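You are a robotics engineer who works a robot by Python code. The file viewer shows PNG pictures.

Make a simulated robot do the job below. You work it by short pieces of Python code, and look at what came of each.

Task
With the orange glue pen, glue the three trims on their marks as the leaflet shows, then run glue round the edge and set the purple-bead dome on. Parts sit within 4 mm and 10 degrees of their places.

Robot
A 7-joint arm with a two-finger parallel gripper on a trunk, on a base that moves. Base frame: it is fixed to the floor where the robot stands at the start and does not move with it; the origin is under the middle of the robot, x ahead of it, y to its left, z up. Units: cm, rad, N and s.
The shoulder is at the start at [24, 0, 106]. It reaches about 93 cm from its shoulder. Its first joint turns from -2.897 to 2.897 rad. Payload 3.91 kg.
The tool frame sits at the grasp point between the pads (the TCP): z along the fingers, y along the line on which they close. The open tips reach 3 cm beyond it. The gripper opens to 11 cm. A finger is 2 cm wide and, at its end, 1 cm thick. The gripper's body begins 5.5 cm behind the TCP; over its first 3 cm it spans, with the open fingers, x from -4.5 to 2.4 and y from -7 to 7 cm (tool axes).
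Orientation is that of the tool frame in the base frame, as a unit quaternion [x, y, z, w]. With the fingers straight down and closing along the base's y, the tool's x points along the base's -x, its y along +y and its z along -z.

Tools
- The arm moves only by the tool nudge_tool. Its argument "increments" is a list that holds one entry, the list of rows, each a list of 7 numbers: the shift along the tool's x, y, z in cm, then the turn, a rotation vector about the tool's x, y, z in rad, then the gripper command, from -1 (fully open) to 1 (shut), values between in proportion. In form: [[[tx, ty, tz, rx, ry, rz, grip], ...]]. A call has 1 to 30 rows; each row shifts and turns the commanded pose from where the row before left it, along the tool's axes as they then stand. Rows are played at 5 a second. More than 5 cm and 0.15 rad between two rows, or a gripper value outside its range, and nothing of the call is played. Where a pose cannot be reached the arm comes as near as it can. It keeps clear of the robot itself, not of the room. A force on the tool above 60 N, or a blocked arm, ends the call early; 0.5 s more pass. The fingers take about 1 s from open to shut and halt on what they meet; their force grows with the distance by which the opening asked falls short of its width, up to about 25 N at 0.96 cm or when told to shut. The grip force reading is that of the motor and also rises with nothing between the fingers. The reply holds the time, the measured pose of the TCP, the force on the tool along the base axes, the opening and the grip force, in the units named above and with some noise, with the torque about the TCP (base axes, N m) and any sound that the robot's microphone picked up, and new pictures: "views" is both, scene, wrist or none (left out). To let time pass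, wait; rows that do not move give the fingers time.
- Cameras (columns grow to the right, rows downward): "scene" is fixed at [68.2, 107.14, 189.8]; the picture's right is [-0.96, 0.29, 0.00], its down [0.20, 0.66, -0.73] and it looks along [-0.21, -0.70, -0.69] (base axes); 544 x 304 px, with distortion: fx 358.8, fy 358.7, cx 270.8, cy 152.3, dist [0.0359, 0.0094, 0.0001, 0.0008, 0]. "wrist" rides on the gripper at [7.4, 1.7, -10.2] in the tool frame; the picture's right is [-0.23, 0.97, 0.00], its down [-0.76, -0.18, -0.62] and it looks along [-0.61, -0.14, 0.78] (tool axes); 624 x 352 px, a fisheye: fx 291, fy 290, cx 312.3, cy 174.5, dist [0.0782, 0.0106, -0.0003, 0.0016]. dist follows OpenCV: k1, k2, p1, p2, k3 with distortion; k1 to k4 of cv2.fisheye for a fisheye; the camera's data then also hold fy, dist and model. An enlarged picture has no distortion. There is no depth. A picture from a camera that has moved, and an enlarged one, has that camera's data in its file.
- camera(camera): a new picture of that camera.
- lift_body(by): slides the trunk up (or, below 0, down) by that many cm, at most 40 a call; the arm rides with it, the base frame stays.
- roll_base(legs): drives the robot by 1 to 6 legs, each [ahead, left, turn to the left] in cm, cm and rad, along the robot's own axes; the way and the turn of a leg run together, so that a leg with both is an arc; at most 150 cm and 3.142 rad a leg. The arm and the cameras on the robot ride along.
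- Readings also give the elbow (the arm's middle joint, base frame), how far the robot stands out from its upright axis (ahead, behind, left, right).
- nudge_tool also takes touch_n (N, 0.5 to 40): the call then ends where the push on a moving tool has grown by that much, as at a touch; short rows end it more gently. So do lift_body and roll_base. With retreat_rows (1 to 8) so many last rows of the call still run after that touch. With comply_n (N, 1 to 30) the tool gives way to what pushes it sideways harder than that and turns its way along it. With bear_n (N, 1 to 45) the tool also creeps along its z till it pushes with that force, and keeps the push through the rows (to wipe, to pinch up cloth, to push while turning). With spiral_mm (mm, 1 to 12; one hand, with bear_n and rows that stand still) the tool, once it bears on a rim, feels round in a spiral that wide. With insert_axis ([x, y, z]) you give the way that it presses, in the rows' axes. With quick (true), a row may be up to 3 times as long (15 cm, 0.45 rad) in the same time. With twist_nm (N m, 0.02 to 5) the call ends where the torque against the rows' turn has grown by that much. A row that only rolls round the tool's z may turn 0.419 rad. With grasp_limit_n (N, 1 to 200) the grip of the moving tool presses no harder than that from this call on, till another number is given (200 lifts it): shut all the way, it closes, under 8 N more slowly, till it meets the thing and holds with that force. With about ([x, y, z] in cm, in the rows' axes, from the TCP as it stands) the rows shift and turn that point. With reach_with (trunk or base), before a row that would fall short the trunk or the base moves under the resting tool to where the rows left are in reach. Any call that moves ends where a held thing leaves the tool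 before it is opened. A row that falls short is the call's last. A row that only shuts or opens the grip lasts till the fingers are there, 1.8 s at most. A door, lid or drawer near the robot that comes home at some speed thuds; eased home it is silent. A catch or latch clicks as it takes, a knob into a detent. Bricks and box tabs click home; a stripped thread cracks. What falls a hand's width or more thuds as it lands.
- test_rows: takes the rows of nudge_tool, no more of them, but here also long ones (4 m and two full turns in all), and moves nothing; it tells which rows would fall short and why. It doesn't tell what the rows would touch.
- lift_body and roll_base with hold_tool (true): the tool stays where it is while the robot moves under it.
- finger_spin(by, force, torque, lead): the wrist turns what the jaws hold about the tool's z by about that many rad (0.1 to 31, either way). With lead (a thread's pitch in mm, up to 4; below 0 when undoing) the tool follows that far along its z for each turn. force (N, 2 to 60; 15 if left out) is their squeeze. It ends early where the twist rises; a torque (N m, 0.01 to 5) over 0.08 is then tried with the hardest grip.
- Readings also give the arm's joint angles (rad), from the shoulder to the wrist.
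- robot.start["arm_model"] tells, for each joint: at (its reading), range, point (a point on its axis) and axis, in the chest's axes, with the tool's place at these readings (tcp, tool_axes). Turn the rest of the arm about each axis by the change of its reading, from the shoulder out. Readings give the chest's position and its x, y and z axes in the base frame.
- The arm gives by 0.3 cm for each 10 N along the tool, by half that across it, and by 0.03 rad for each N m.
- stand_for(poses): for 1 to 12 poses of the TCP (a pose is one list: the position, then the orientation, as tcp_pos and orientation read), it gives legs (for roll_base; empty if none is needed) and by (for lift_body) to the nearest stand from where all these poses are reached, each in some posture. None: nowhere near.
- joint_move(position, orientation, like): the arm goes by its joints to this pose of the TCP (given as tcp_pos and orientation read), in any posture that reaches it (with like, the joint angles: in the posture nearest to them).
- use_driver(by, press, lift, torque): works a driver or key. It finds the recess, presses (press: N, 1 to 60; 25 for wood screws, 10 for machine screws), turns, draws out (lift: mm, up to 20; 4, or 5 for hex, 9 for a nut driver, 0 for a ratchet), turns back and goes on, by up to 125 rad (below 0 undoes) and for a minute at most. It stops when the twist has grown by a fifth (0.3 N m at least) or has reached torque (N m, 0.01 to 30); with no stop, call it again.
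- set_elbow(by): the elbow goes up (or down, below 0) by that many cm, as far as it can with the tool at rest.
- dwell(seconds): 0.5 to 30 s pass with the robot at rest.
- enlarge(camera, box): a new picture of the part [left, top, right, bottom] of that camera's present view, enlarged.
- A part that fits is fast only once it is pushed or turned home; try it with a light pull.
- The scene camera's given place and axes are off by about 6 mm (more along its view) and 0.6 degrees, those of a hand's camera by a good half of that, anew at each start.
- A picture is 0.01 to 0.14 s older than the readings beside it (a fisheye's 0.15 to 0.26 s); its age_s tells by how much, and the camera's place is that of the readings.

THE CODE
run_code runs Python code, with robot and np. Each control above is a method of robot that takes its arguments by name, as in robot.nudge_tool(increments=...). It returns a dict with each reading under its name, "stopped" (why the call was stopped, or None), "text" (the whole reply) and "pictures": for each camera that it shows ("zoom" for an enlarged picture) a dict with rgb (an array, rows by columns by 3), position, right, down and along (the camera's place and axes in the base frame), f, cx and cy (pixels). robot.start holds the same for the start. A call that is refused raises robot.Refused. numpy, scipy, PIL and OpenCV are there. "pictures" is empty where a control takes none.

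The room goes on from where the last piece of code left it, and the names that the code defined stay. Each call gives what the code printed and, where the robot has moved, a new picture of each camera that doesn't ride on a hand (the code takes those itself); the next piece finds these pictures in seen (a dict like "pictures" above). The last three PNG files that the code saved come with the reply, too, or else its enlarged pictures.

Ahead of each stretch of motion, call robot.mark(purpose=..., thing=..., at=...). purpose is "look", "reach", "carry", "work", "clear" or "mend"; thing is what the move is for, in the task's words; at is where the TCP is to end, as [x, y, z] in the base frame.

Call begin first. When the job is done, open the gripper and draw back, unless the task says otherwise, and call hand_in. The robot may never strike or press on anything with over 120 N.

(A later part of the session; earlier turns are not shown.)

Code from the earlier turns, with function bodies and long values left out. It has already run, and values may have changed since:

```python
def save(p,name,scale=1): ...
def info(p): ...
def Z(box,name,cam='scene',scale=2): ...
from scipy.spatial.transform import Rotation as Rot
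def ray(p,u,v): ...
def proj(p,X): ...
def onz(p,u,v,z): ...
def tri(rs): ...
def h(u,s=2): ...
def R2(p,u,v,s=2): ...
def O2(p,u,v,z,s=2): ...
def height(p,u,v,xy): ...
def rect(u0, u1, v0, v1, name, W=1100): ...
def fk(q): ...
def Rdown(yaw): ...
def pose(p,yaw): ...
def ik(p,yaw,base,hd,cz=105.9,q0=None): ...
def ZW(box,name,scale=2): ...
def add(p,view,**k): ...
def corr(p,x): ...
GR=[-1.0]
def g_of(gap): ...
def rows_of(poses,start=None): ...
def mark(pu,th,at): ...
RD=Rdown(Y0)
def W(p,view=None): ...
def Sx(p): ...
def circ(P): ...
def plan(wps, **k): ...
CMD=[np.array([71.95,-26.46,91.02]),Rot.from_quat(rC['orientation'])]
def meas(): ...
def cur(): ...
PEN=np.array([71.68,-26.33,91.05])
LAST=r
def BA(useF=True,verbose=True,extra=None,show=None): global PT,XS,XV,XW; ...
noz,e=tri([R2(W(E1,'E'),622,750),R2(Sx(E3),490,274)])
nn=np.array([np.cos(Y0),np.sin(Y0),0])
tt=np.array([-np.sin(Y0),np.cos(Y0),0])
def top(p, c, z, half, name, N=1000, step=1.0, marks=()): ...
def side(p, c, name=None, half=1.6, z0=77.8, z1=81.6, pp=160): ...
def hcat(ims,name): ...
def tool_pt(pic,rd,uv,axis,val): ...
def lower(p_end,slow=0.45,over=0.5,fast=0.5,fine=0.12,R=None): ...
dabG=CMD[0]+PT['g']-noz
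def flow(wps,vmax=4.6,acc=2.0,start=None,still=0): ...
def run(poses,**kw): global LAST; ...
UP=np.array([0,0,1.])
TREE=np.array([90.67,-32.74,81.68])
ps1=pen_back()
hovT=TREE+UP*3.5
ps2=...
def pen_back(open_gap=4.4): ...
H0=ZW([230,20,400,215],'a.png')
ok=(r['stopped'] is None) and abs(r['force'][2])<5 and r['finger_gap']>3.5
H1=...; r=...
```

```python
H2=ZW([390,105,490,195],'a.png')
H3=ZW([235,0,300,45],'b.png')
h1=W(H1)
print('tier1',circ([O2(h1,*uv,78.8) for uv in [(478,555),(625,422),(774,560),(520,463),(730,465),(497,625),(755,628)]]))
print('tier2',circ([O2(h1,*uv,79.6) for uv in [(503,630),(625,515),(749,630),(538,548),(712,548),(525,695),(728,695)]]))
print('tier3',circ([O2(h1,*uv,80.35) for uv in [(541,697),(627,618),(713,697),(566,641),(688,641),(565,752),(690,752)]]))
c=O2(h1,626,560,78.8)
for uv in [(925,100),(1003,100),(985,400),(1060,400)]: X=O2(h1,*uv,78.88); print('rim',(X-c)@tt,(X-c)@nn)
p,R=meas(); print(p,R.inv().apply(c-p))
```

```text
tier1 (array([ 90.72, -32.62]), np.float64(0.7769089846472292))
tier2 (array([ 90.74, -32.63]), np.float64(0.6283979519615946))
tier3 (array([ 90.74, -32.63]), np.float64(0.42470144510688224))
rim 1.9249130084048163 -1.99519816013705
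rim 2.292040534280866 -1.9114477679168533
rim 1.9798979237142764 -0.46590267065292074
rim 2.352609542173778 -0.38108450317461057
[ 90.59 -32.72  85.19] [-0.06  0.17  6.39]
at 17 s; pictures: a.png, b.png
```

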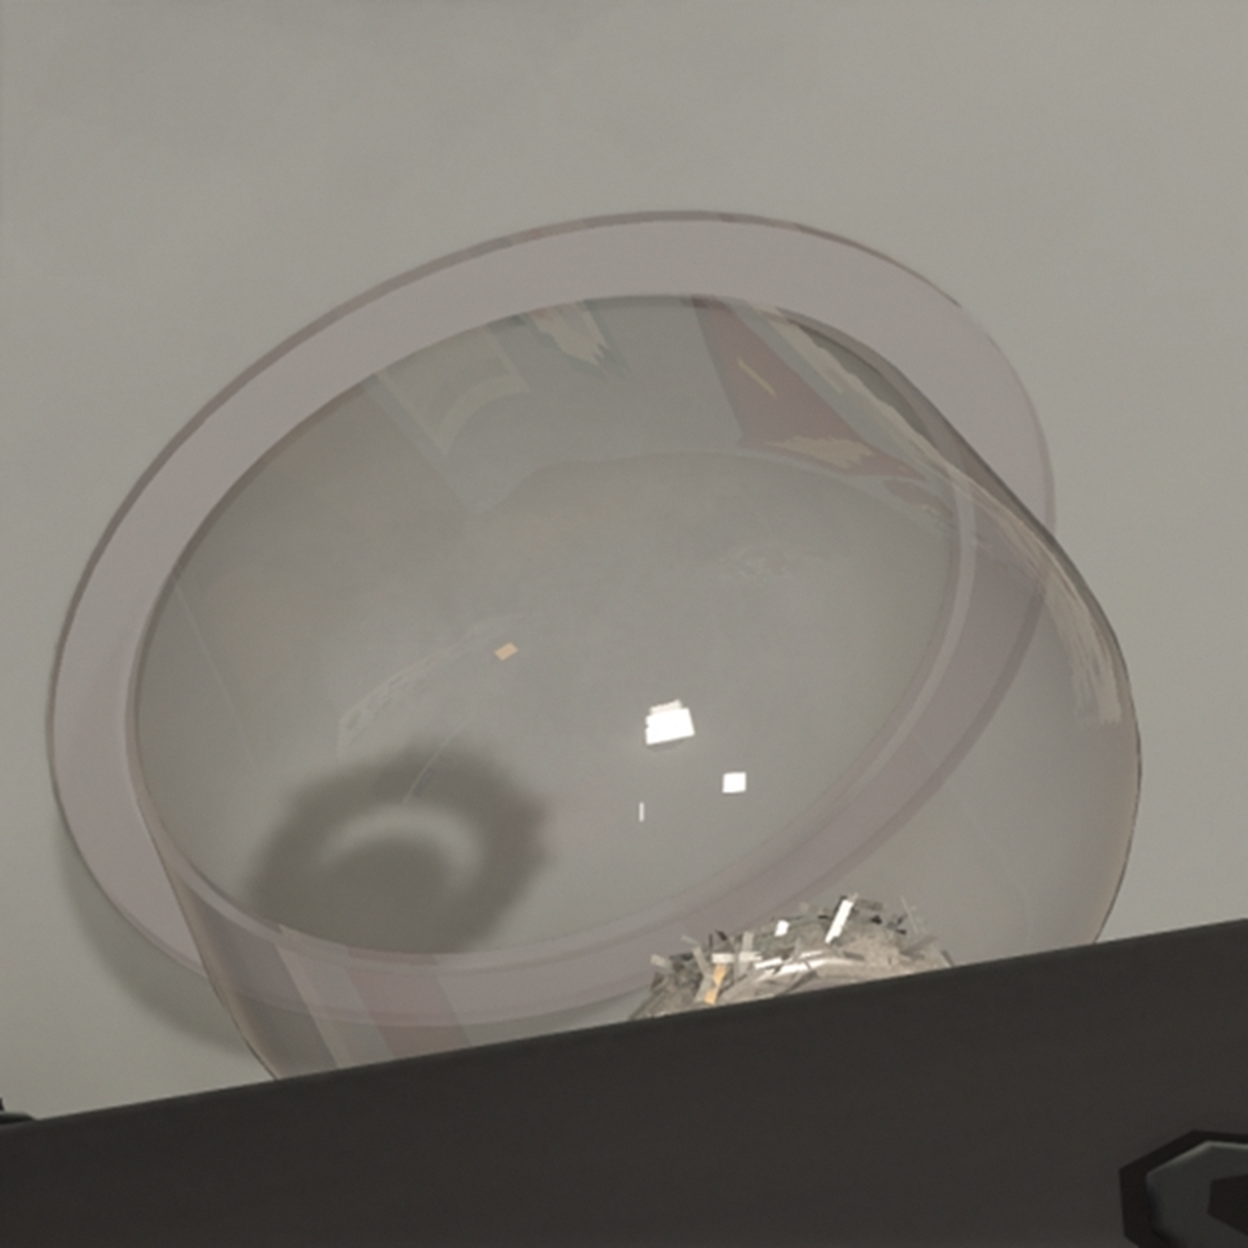

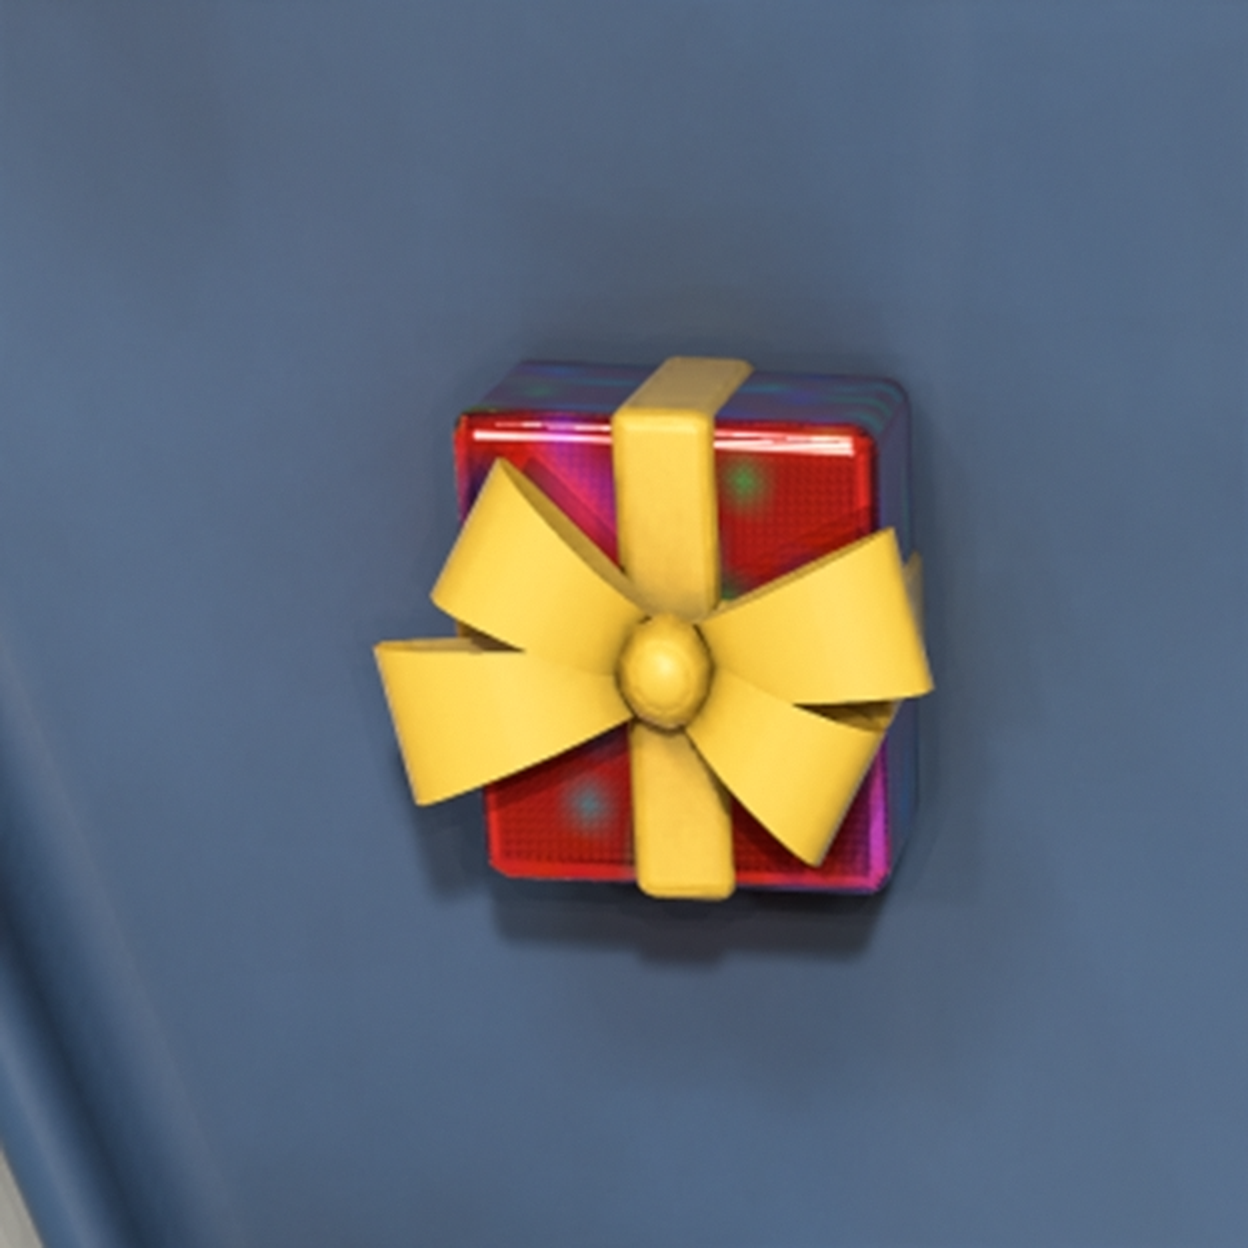

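```python
TRc=np.array([90.73,-32.62,0]); p,R=meas()
off=CMD[0]-p; off[2]=0
g1=TRc+UP*81.68-tt*0.13+off*0.7
mark('reach','tree trim',g1)
p0=CMD[0]; ps=[(p0+(g1-p0)*np.array([min(1,s*2),min(1,s*2),s]),RD,GR[0]) for s in (.145,.29,.435,.58,.72,.86,.96,1)]
r=run(ps,touch_n=3)
I0=ZW([275,75,355,165],'a.png')
if r['stopped'] is None:
    g2=g1+tt*0.1
    r=run([(g2,RD,1.0),(g2,RD,1.0)],grasp_limit_n=10); rI=r
    I1=ZW([275,75,355,165],'b.png')
    I2=Z([128,125,160,150],'c.png')
```

```text
[8 rows] t 17.4->19.2 pos [ 90.79 -32.59  81.85] err [0.06 0.16 0.17] rerr [-0.22  0.05  0.4 ] F [0.5, -0.6, 1.6] gap 2.16 gf 0.4 stop None []
[2 rows] t 19.2->20.0 pos [ 90.78 -32.63  81.88] err [0.01 0.03 0.2 ] rerr [-0.34  0.07  0.4 ] F [-0.4, -0.2, 3.9] gap 1.43 gf 9.5 stop None []
at 20 s; pictures: scene, a.png, b.png, c.png
```

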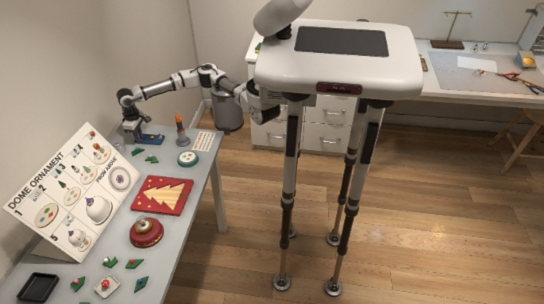

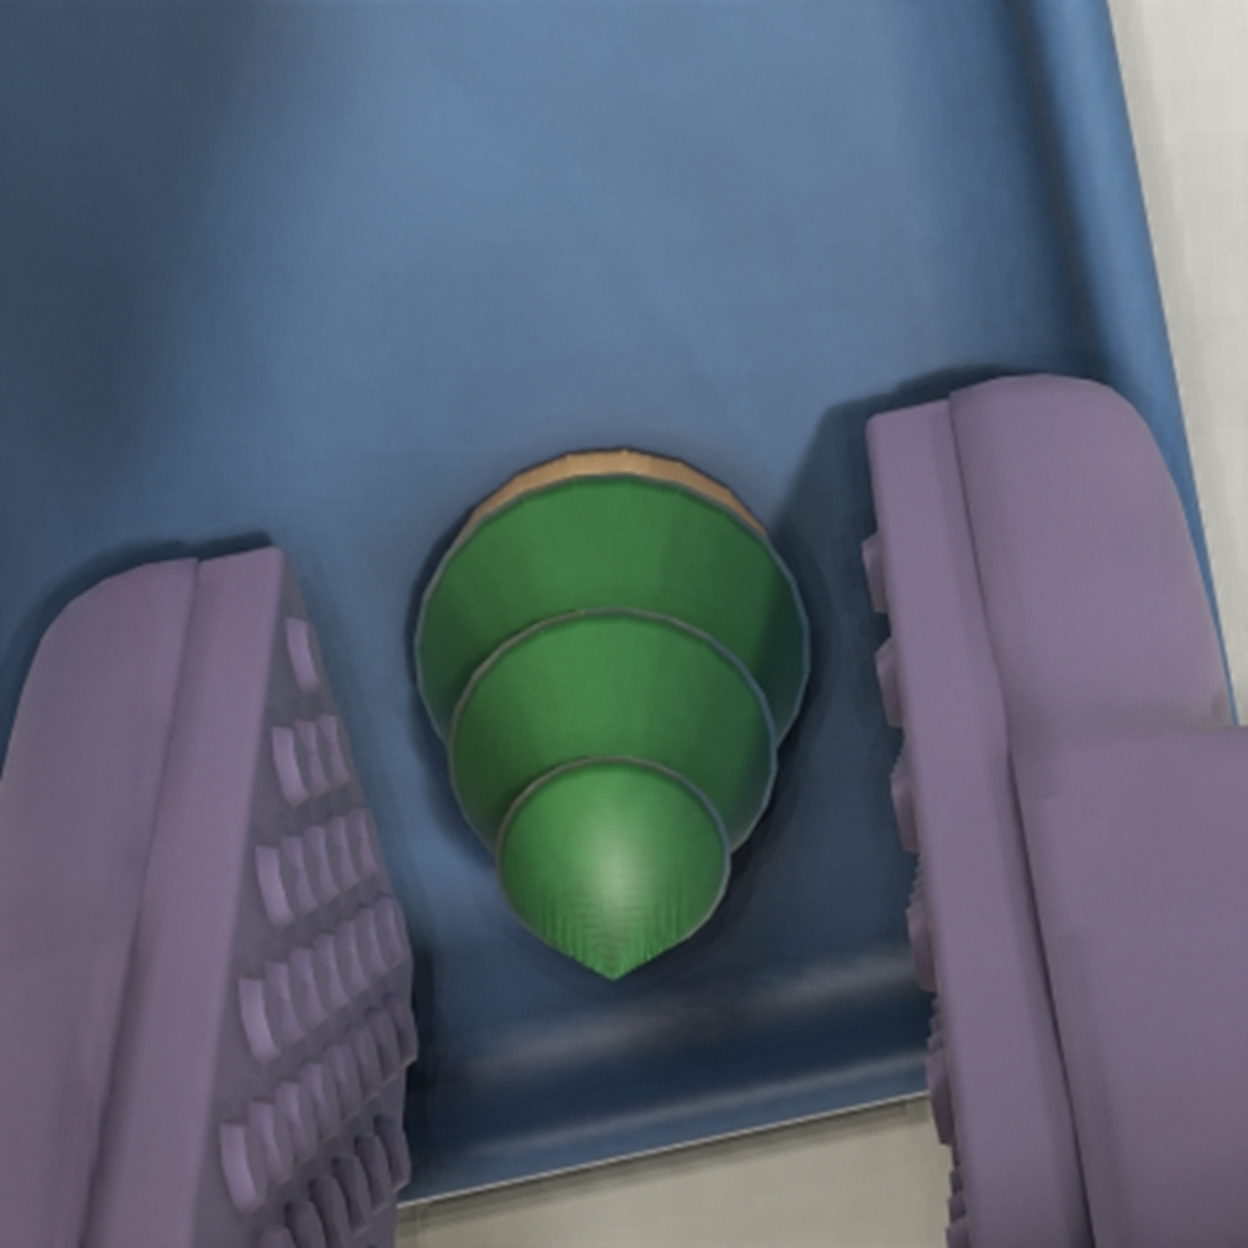

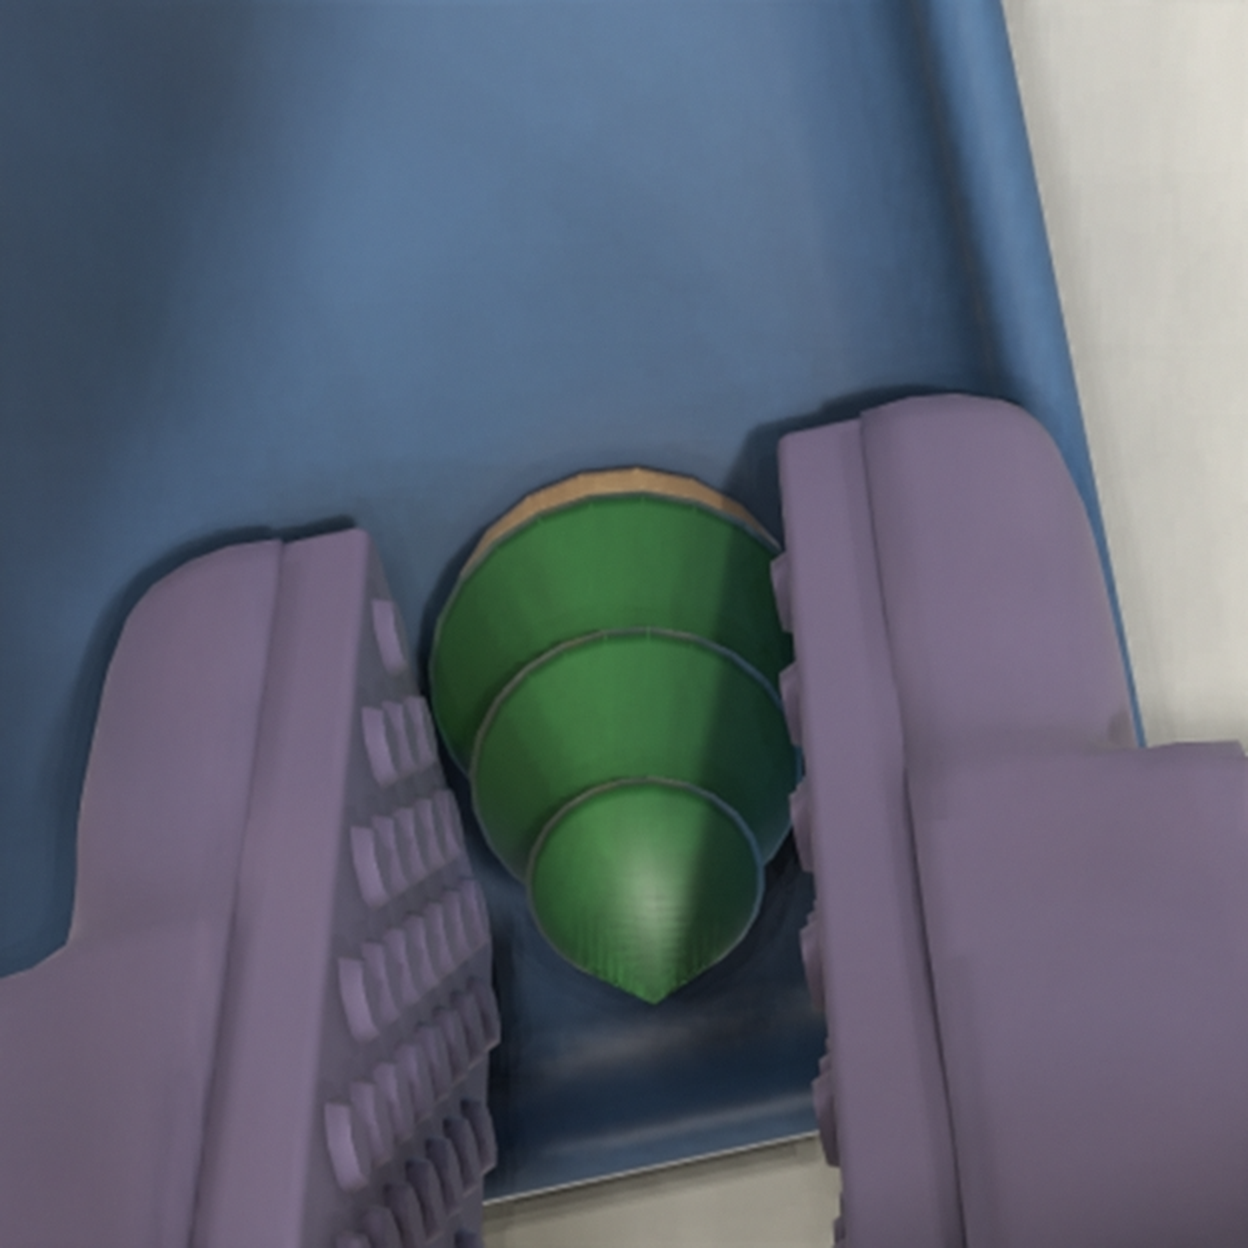

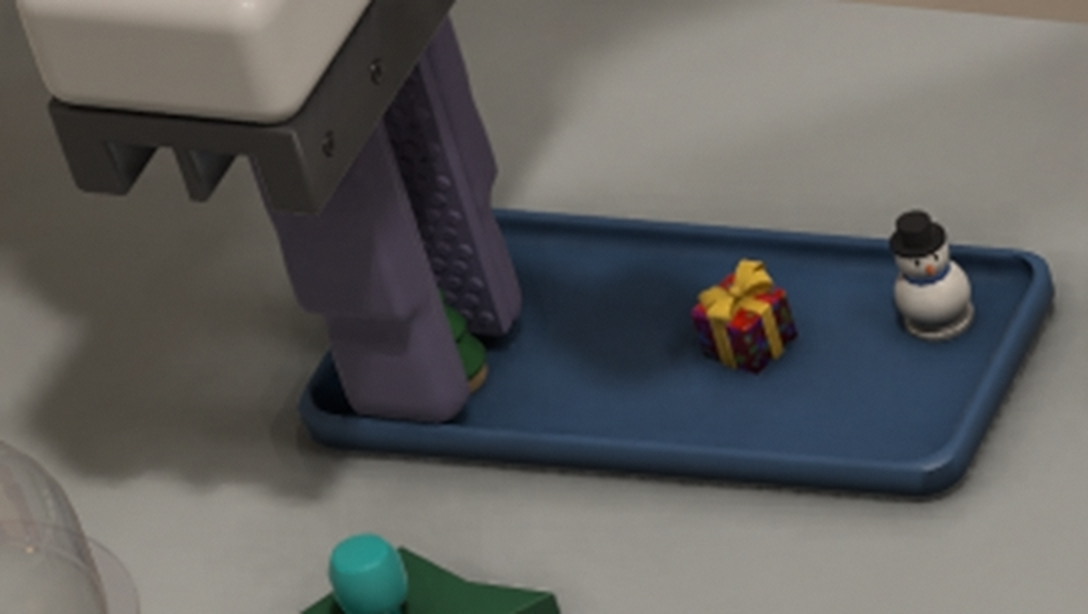

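```python
def NT(n,t,z): return nn*n+tt*t+UP*z
hovG=np.array([PT['g'][0],PT['g'][1],84.8])
mark('carry','tree trim',hovG)
p0=CMD[0]
r=run(flow([dict(p=p0+UP*5,b=3.0),dict(p=NT(86,17.8,88),b=5),dict(p=hovG+UP*2.5+nn*1,b=2.5),dict(p=hovG)],still=2)); rJ=r
J1=ZW([262,40,372,160],'a.png')
J2=Z([172,142,200,168],'b.png')
```

```text
[12 rows] t 20.0->22.5 pos [ 72.15 -14.07  84.72] err [-0.15 -0.04 -0.08] rerr [-0.22  0.05  0.4 ] F [-0.2, 0.0, 0.1] gap 1.43 gf 9.3 stop None []
at 23 s; pictures: scene, a.png, b.png
```

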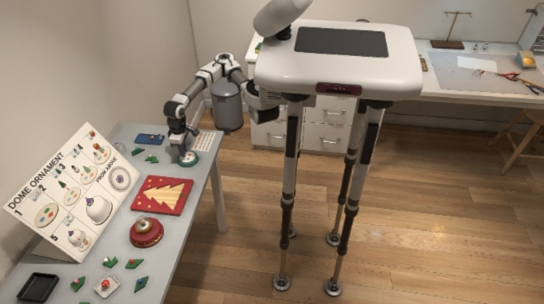

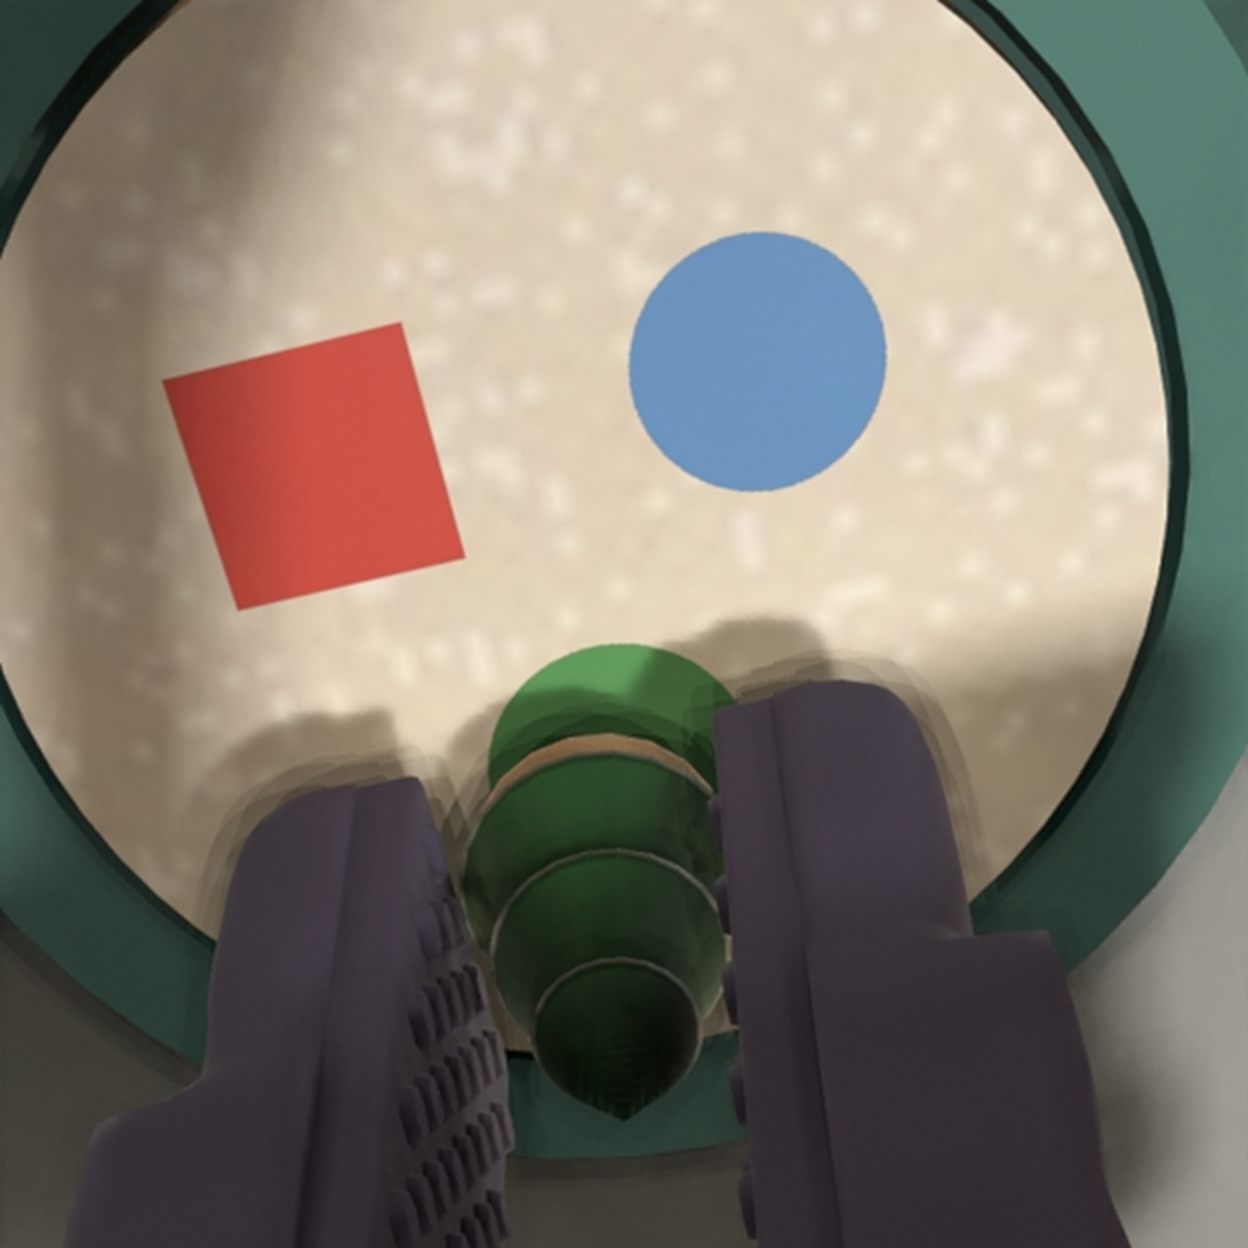

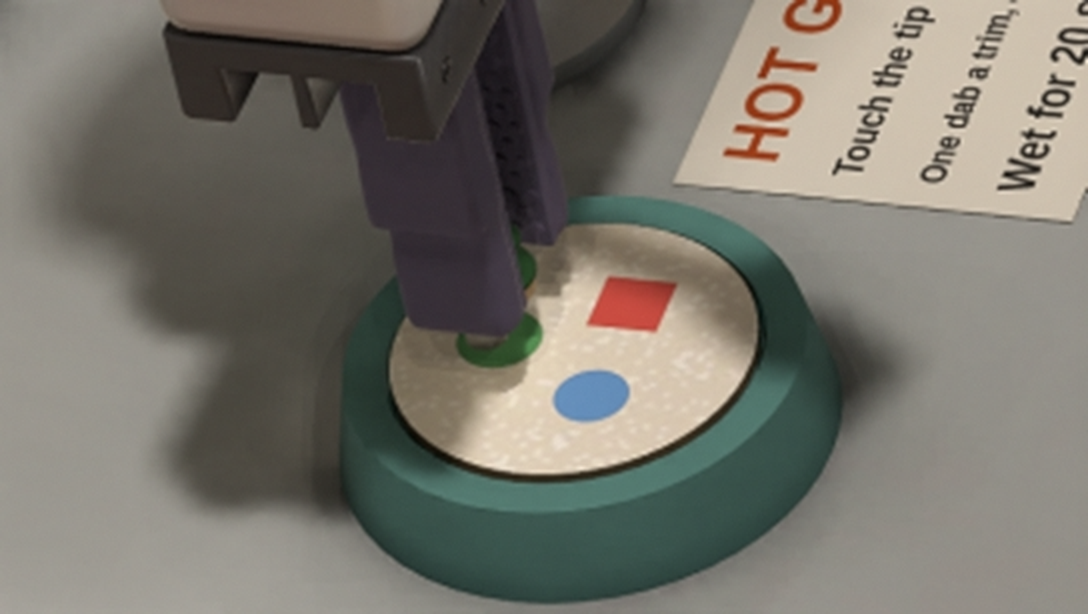

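```python
j1=W(J1); p,R=meas()
zb=p[2]-3.43
ct,rt=circ([O2(j1,*uv,zb+0.35) for uv in [(466,875),(520,775),(608,752),(690,779),(483,815),(474,925)]]); print('tier1',ct,rt)
c2,r2=circ([O2(j1,*uv,zb+1.15) for uv in [(494,945),(610,851),(530,876),(690,880),(720,925),(508,1000)]]); print('tier2',c2,r2)
c3,r3=circ([O2(j1,*uv,zb+1.9) for uv in [(534,1030),(618,959),(701,1030),(560,978),(676,978),(552,1075),(685,1075)]]); print('tier3',c3,r3, O2(j1,624,1121,zb+2.7))
cg,rg=circ([O2(j1,*uv,80.04) for uv in [(489,770),(520,687),(620,644),(700,669),(732,701)]]); print('green',cg,rg)
for n,uv in dict(b=(758,361),r1=(238,610),r2=(163,381),r3=(401,322),r4=(466,557)).items(): print(n,O2(j1,*uv,80.04)-PT[n])
print(p,CMD[0],PT['g'])
```

```text
tier1 [ 72.24 -13.96] 0.7621671730417571
tier2 [ 72.26 -13.94] 0.6047944560959104
tier3 [ 72.3  -13.92] 0.42485097128024285 [ 72.33 -13.91  83.99]
green [ 72.4  -13.95] 0.7810278678674628
b [0.11 0.1  0.  ]
r1 [0.11 0.11 0.  ]
r2 [0.12 0.1  0.  ]
r3 [0.12 0.1  0.  ]
r4 [0.12 0.11 0.01]
[ 72.15 -14.07  84.72] [ 72.3  -14.03  84.8 ] [ 72.3  -14.03  80.04]
at 23 s; pictures: none, as the robot has not moved
```

```python
setG=np.array([72.39,-14.02,83.47])
mark('carry','tree trim',setG)
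r=run(lower(setG,slow=0.35,over=0.5),touch_n=3); rK=r
K1=ZW([262,40,372,160],'a.png')
K2=Z([172,142,200,168],'b.png')
```

```text
[10 rows] t 22.5->24.2 pos [ 72.35 -13.98  83.58] err [-0.04  0.04  0.  ] rerr [-0.25 -0.06  0.4 ] F [-0.2, 0.0, -0.9] gap 1.43 gf 9.8 stop stopped in row 6: the force on the tool changed by as much as was asked; the commanded pose now lies on the row's line, as far along as the tool got []
at 24 s; pictures: scene, a.png, b.png
```

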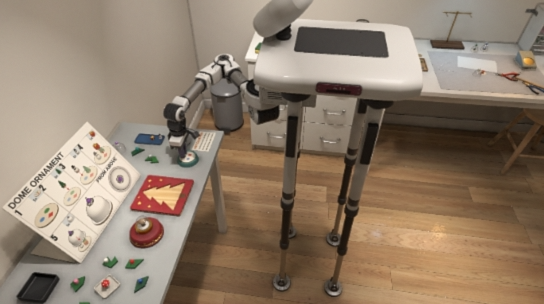

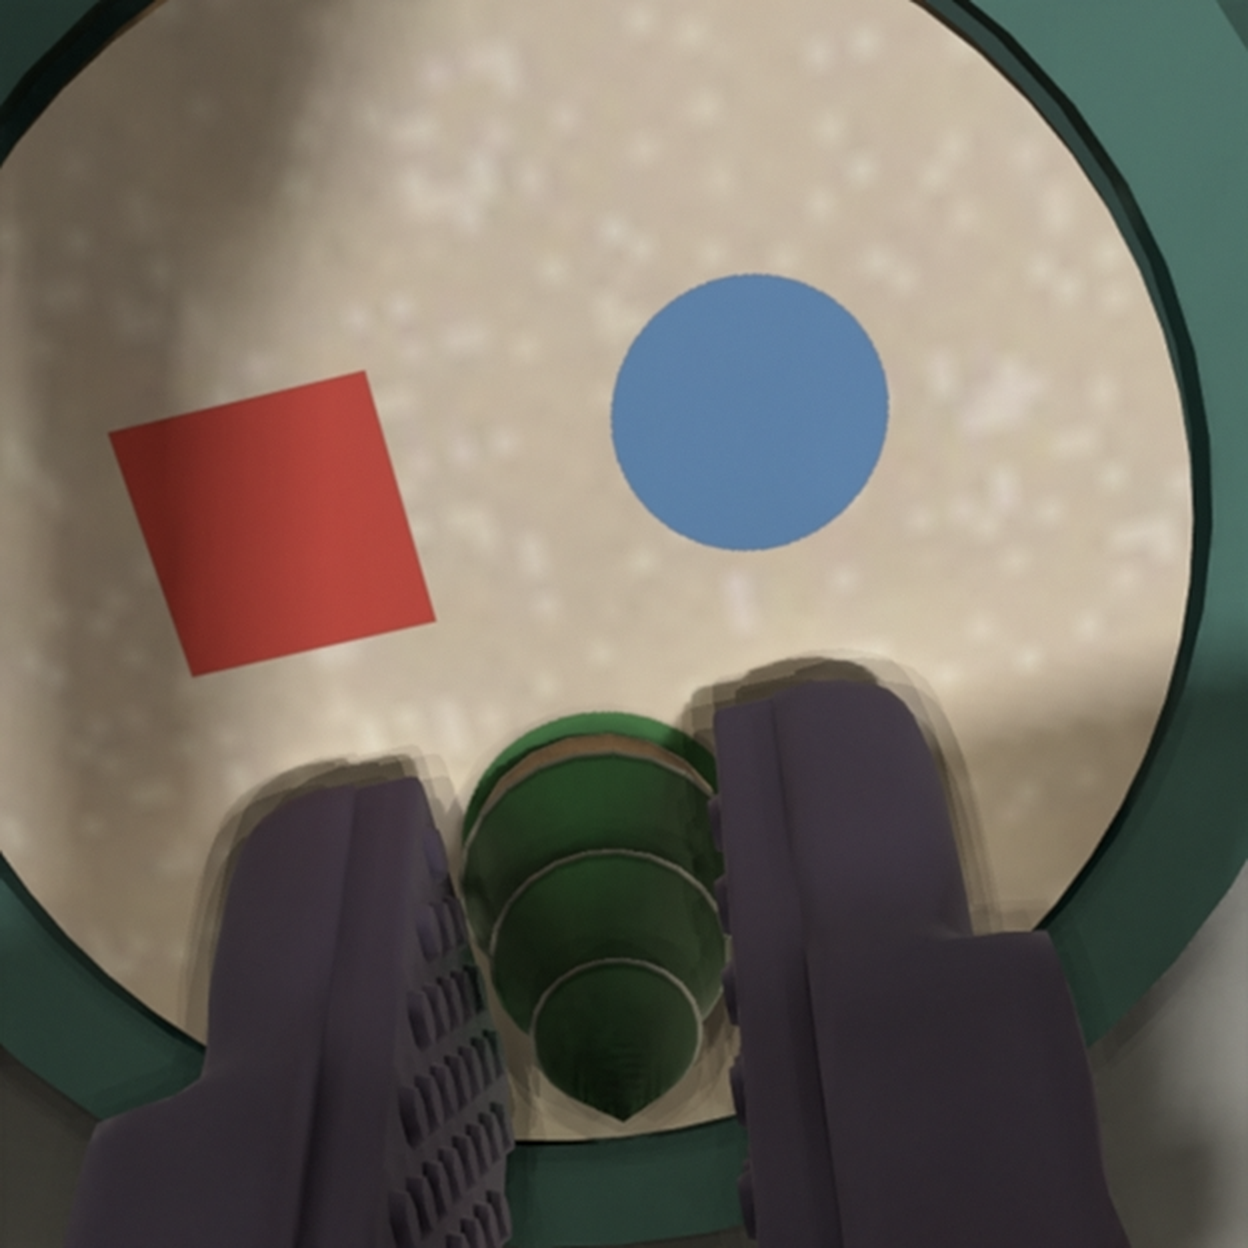

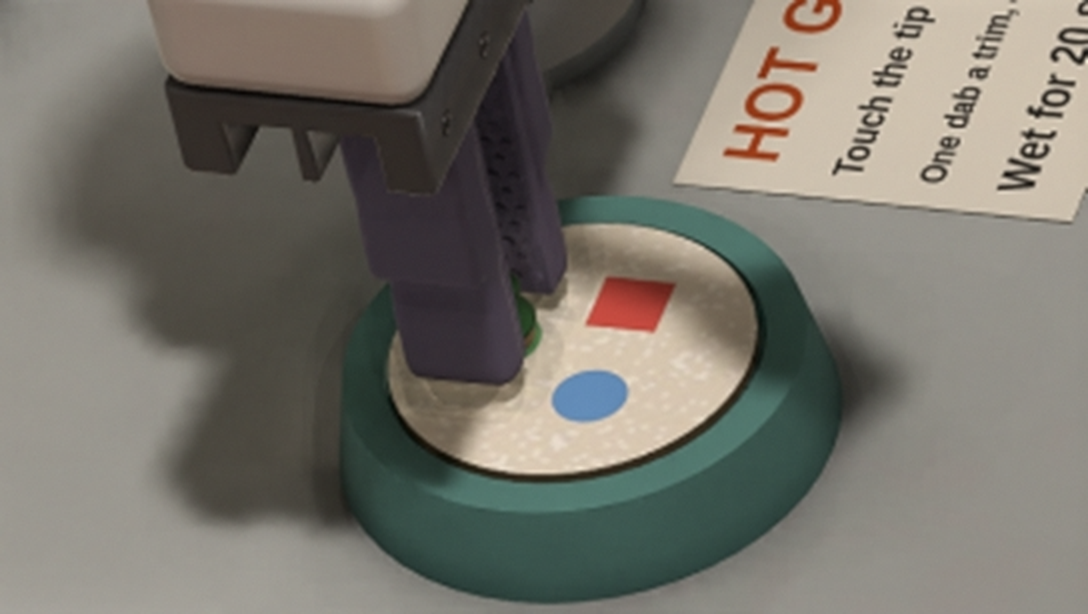

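```python
mark('clear','tree trim',CMD[0])
r=run([(CMD[0],RD,g_of(2.6))])
L1=ZW([262,40,372,160],'a.png'); rL=r
L2=Z([128,125,172,150],'b.png')
```

```text
[1 rows] t 24.2->25.0 pos [ 72.39 -13.99  83.59] err [0.   0.03 0.01] rerr [-0.22  0.05  0.4 ] F [0.3, -0.7, 0.1] gap 2.67 gf 0.1 stop None []
at 25 s; pictures: scene, a.png, b.png
```

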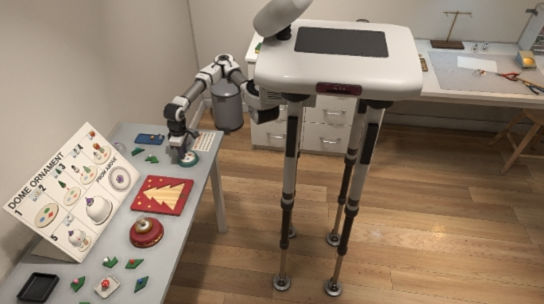

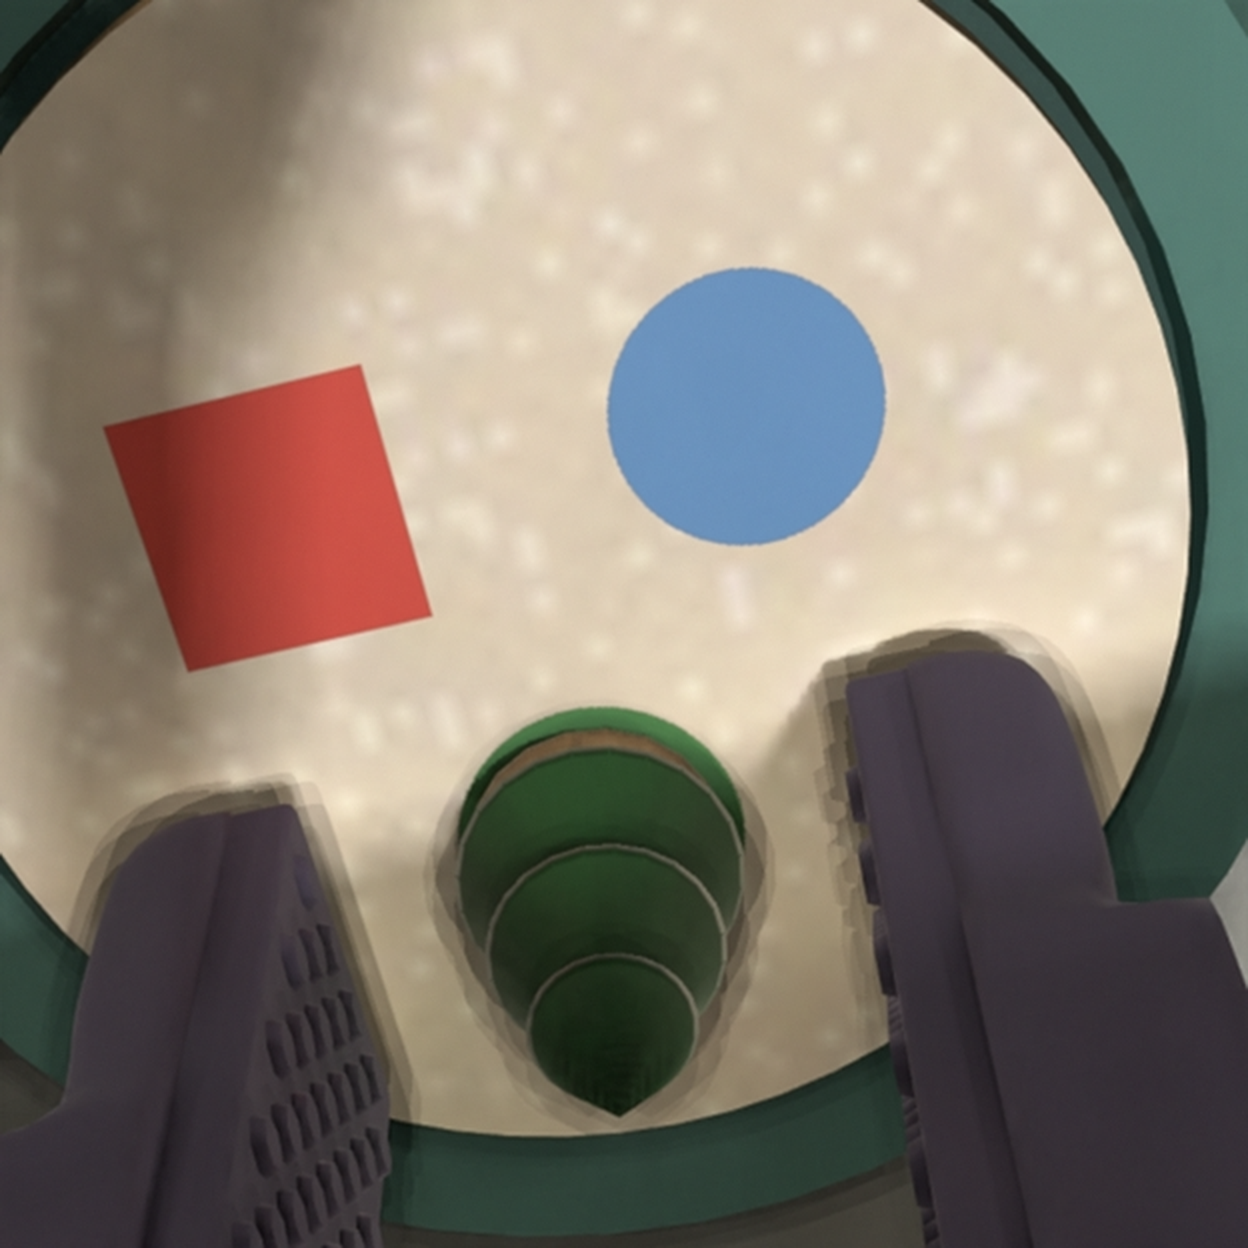

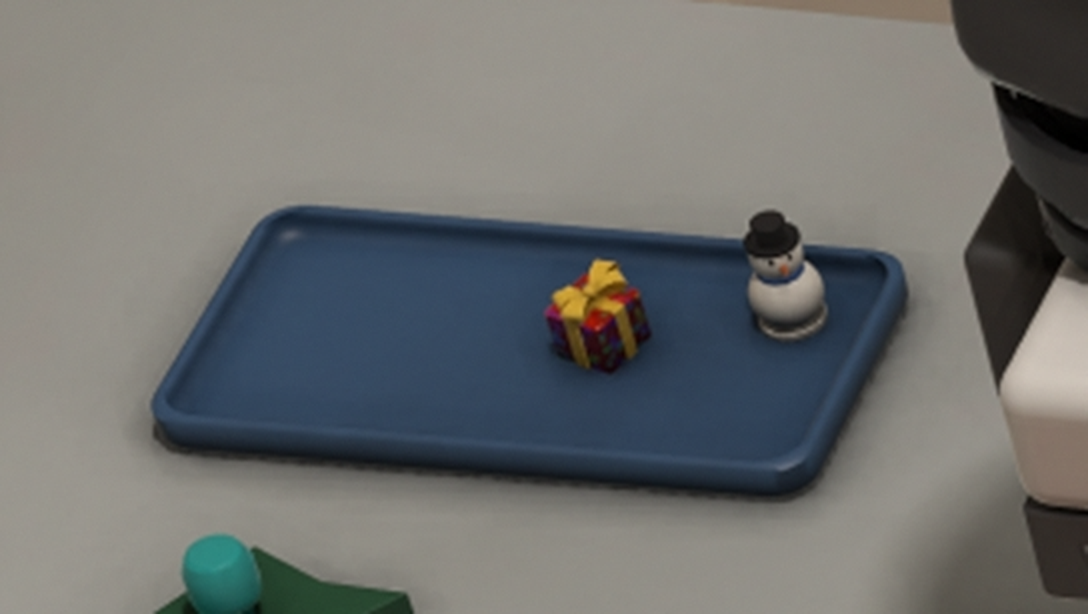

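```python
l2=Sx(L2); print('hat now',O2(l2,767,221,PT['hat'][2]),PT['hat'],'knot',O2(l2,589,294,PT['knot'][2]),PT['knot'])
o_,d_=R2(W(H0),633,1129); print('pen top',O2(W(H0),633,1129,PT['ptop'][2]))
def to_pen(p0z=4.0,wp=None):
    p0=CMD[0]; d=(p0-PEN)*[1,1,0]; d/=np.linalg.norm(d)
    return flow([dict(p=p0+UP*p0z,b=1.0),dict(p=p0+UP*(93-p0[2]),b=4,g=g_of(4.6)),dict(p=PEN+d*5.5+UP*10,R=RD,b=3),dict(p=PEN+UP*10,b=2.5,v=2.2),dict(p=PEN,vs=3.5)])
ps=to_pen()
for q in ps: print(q[0],round(q[2],2))
mark('reach','orange glue pen',PEN)
r=run(ps+[ps[-1],(ps[-1][0],RD,1.0)],grasp_limit_n=200); rM=r
M1=ZW([230,20,400,215],'a.png')
```

```text
hat now [ 81.71 -31.85  80.8 ] [ 81.76 -31.49  80.8 ] knot [ 85.25 -32.04  79.69] [ 85.32 -31.74  79.69]
pen top [ 71.43 -26.37  93.76]
[ 72.39 -14.02  85.21] 0.53
[ 72.39 -14.02  88.59] 0.16
[ 72.36 -14.56  92.83] 0.16
[ 72.22 -16.91  96.41] 0.16
[ 72.06 -19.76  99.63] 0.16
[ 71.85 -23.44 101.05] 0.16
[ 71.7  -25.9  100.19] 0.16
[ 71.68 -26.33  97.38] 0.16
[ 71.68 -26.33  94.14] 0.16
[ 71.68 -26.33  91.89] 0.16
[ 71.68 -26.33  91.05] 0.16
[13 rows] t 25.0->28.7 pos [ 71.77 -26.49  91.09] err [ 0.09 -0.16  0.04] rerr [-0.02 -0.11  0.4 ] F [0.5, 2.1, 0.5] gap 2.33 gf 25.1 stop None []
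at 29 s; pictures: scene, a.png
```

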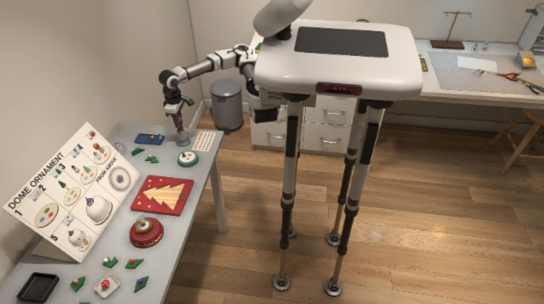

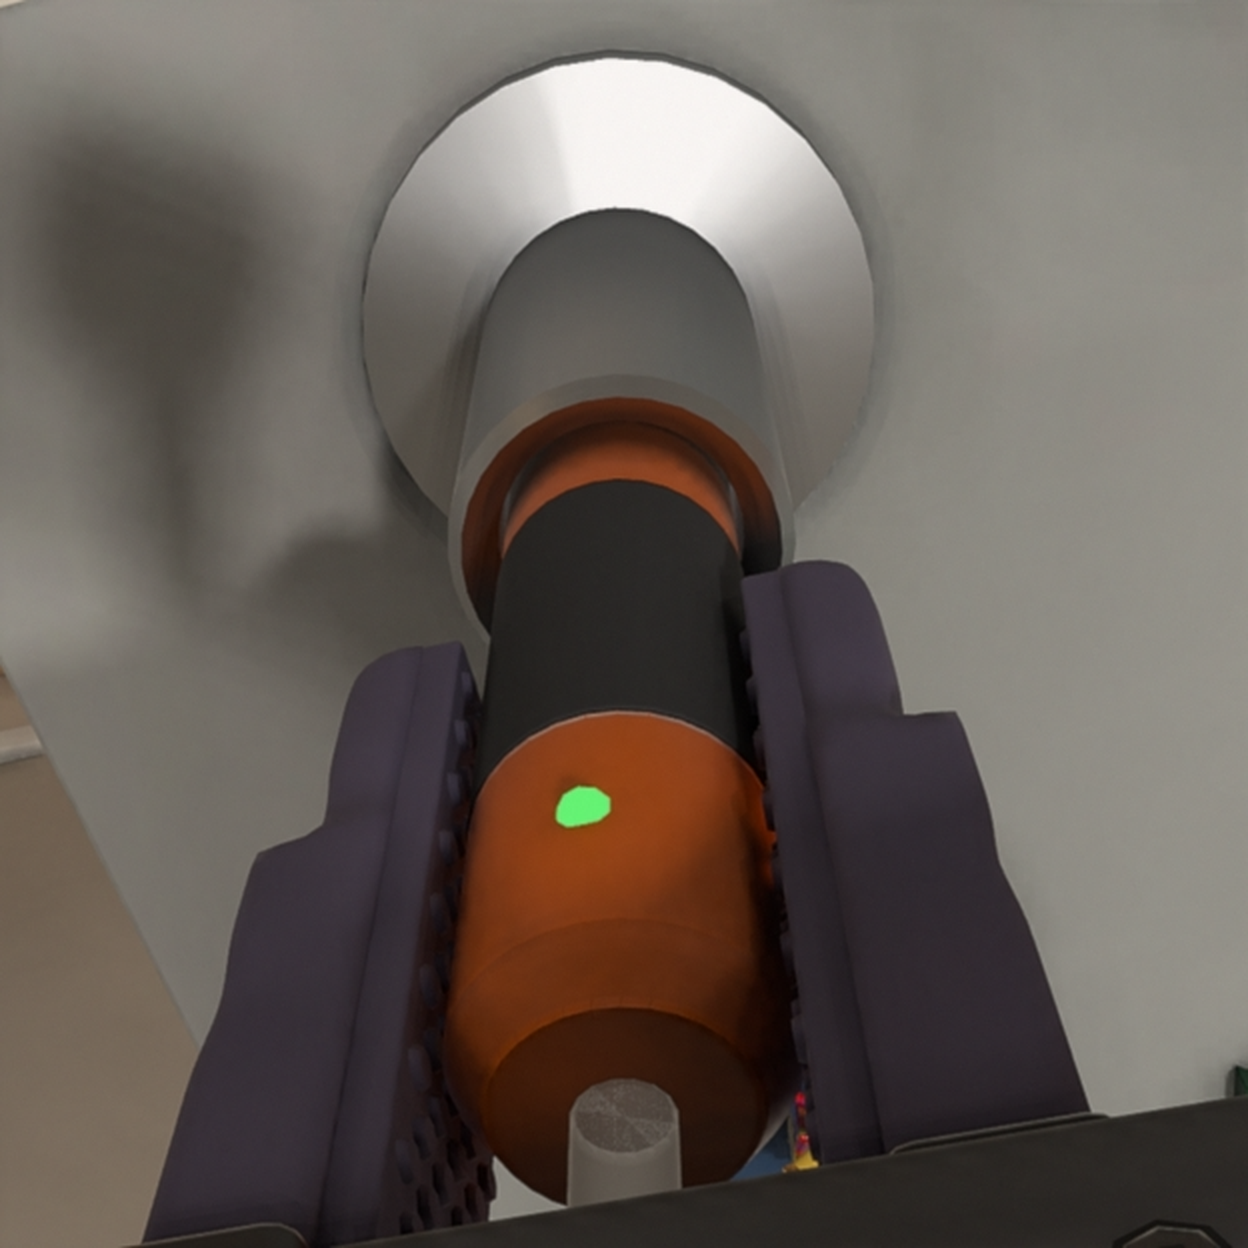

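```python
BLUE=PT['b'].copy()
hovB=np.array([BLUE[0],BLUE[1],93.3])
mark('carry','orange glue pen',hovB)
ps=flow([dict(p=PEN+UP*9.6,b=2.0,v=2.2,vs=3.5),dict(p=hovB+UP*4.6,b=2.5),dict(p=hovB)],still=2)
for q in ps: print(q[0])
r=run(ps); rN=r
N1=ZW([265,25,365,125],'a.png')
N2=Z([174,142,200,166],'b.png')
```

```text
[ 71.68 -26.33  92.81]
[ 71.68 -26.33  96.12]
[ 71.67 -26.24  99.41]
[ 71.55 -24.03 100.21]
[ 71.31 -19.92  99.42]
[ 71.05 -15.48  98.57]
[ 70.85 -12.2   96.68]
[ 70.84 -12.    94.22]
[ 70.84 -12.    93.3 ]
[ 70.84 -12.    93.3 ]
[ 70.84 -12.    93.3 ]
[11 rows] t 28.7->31.2 pos [ 70.79 -12.08  93.36] err [-0.05 -0.08  0.06] rerr [-0.16 -0.2   0.4 ] F [0.3, 0.2, -0.9] gap 2.33 gf 25.6 stop None []
at 31 s; pictures: scene, a.png, b.png
```

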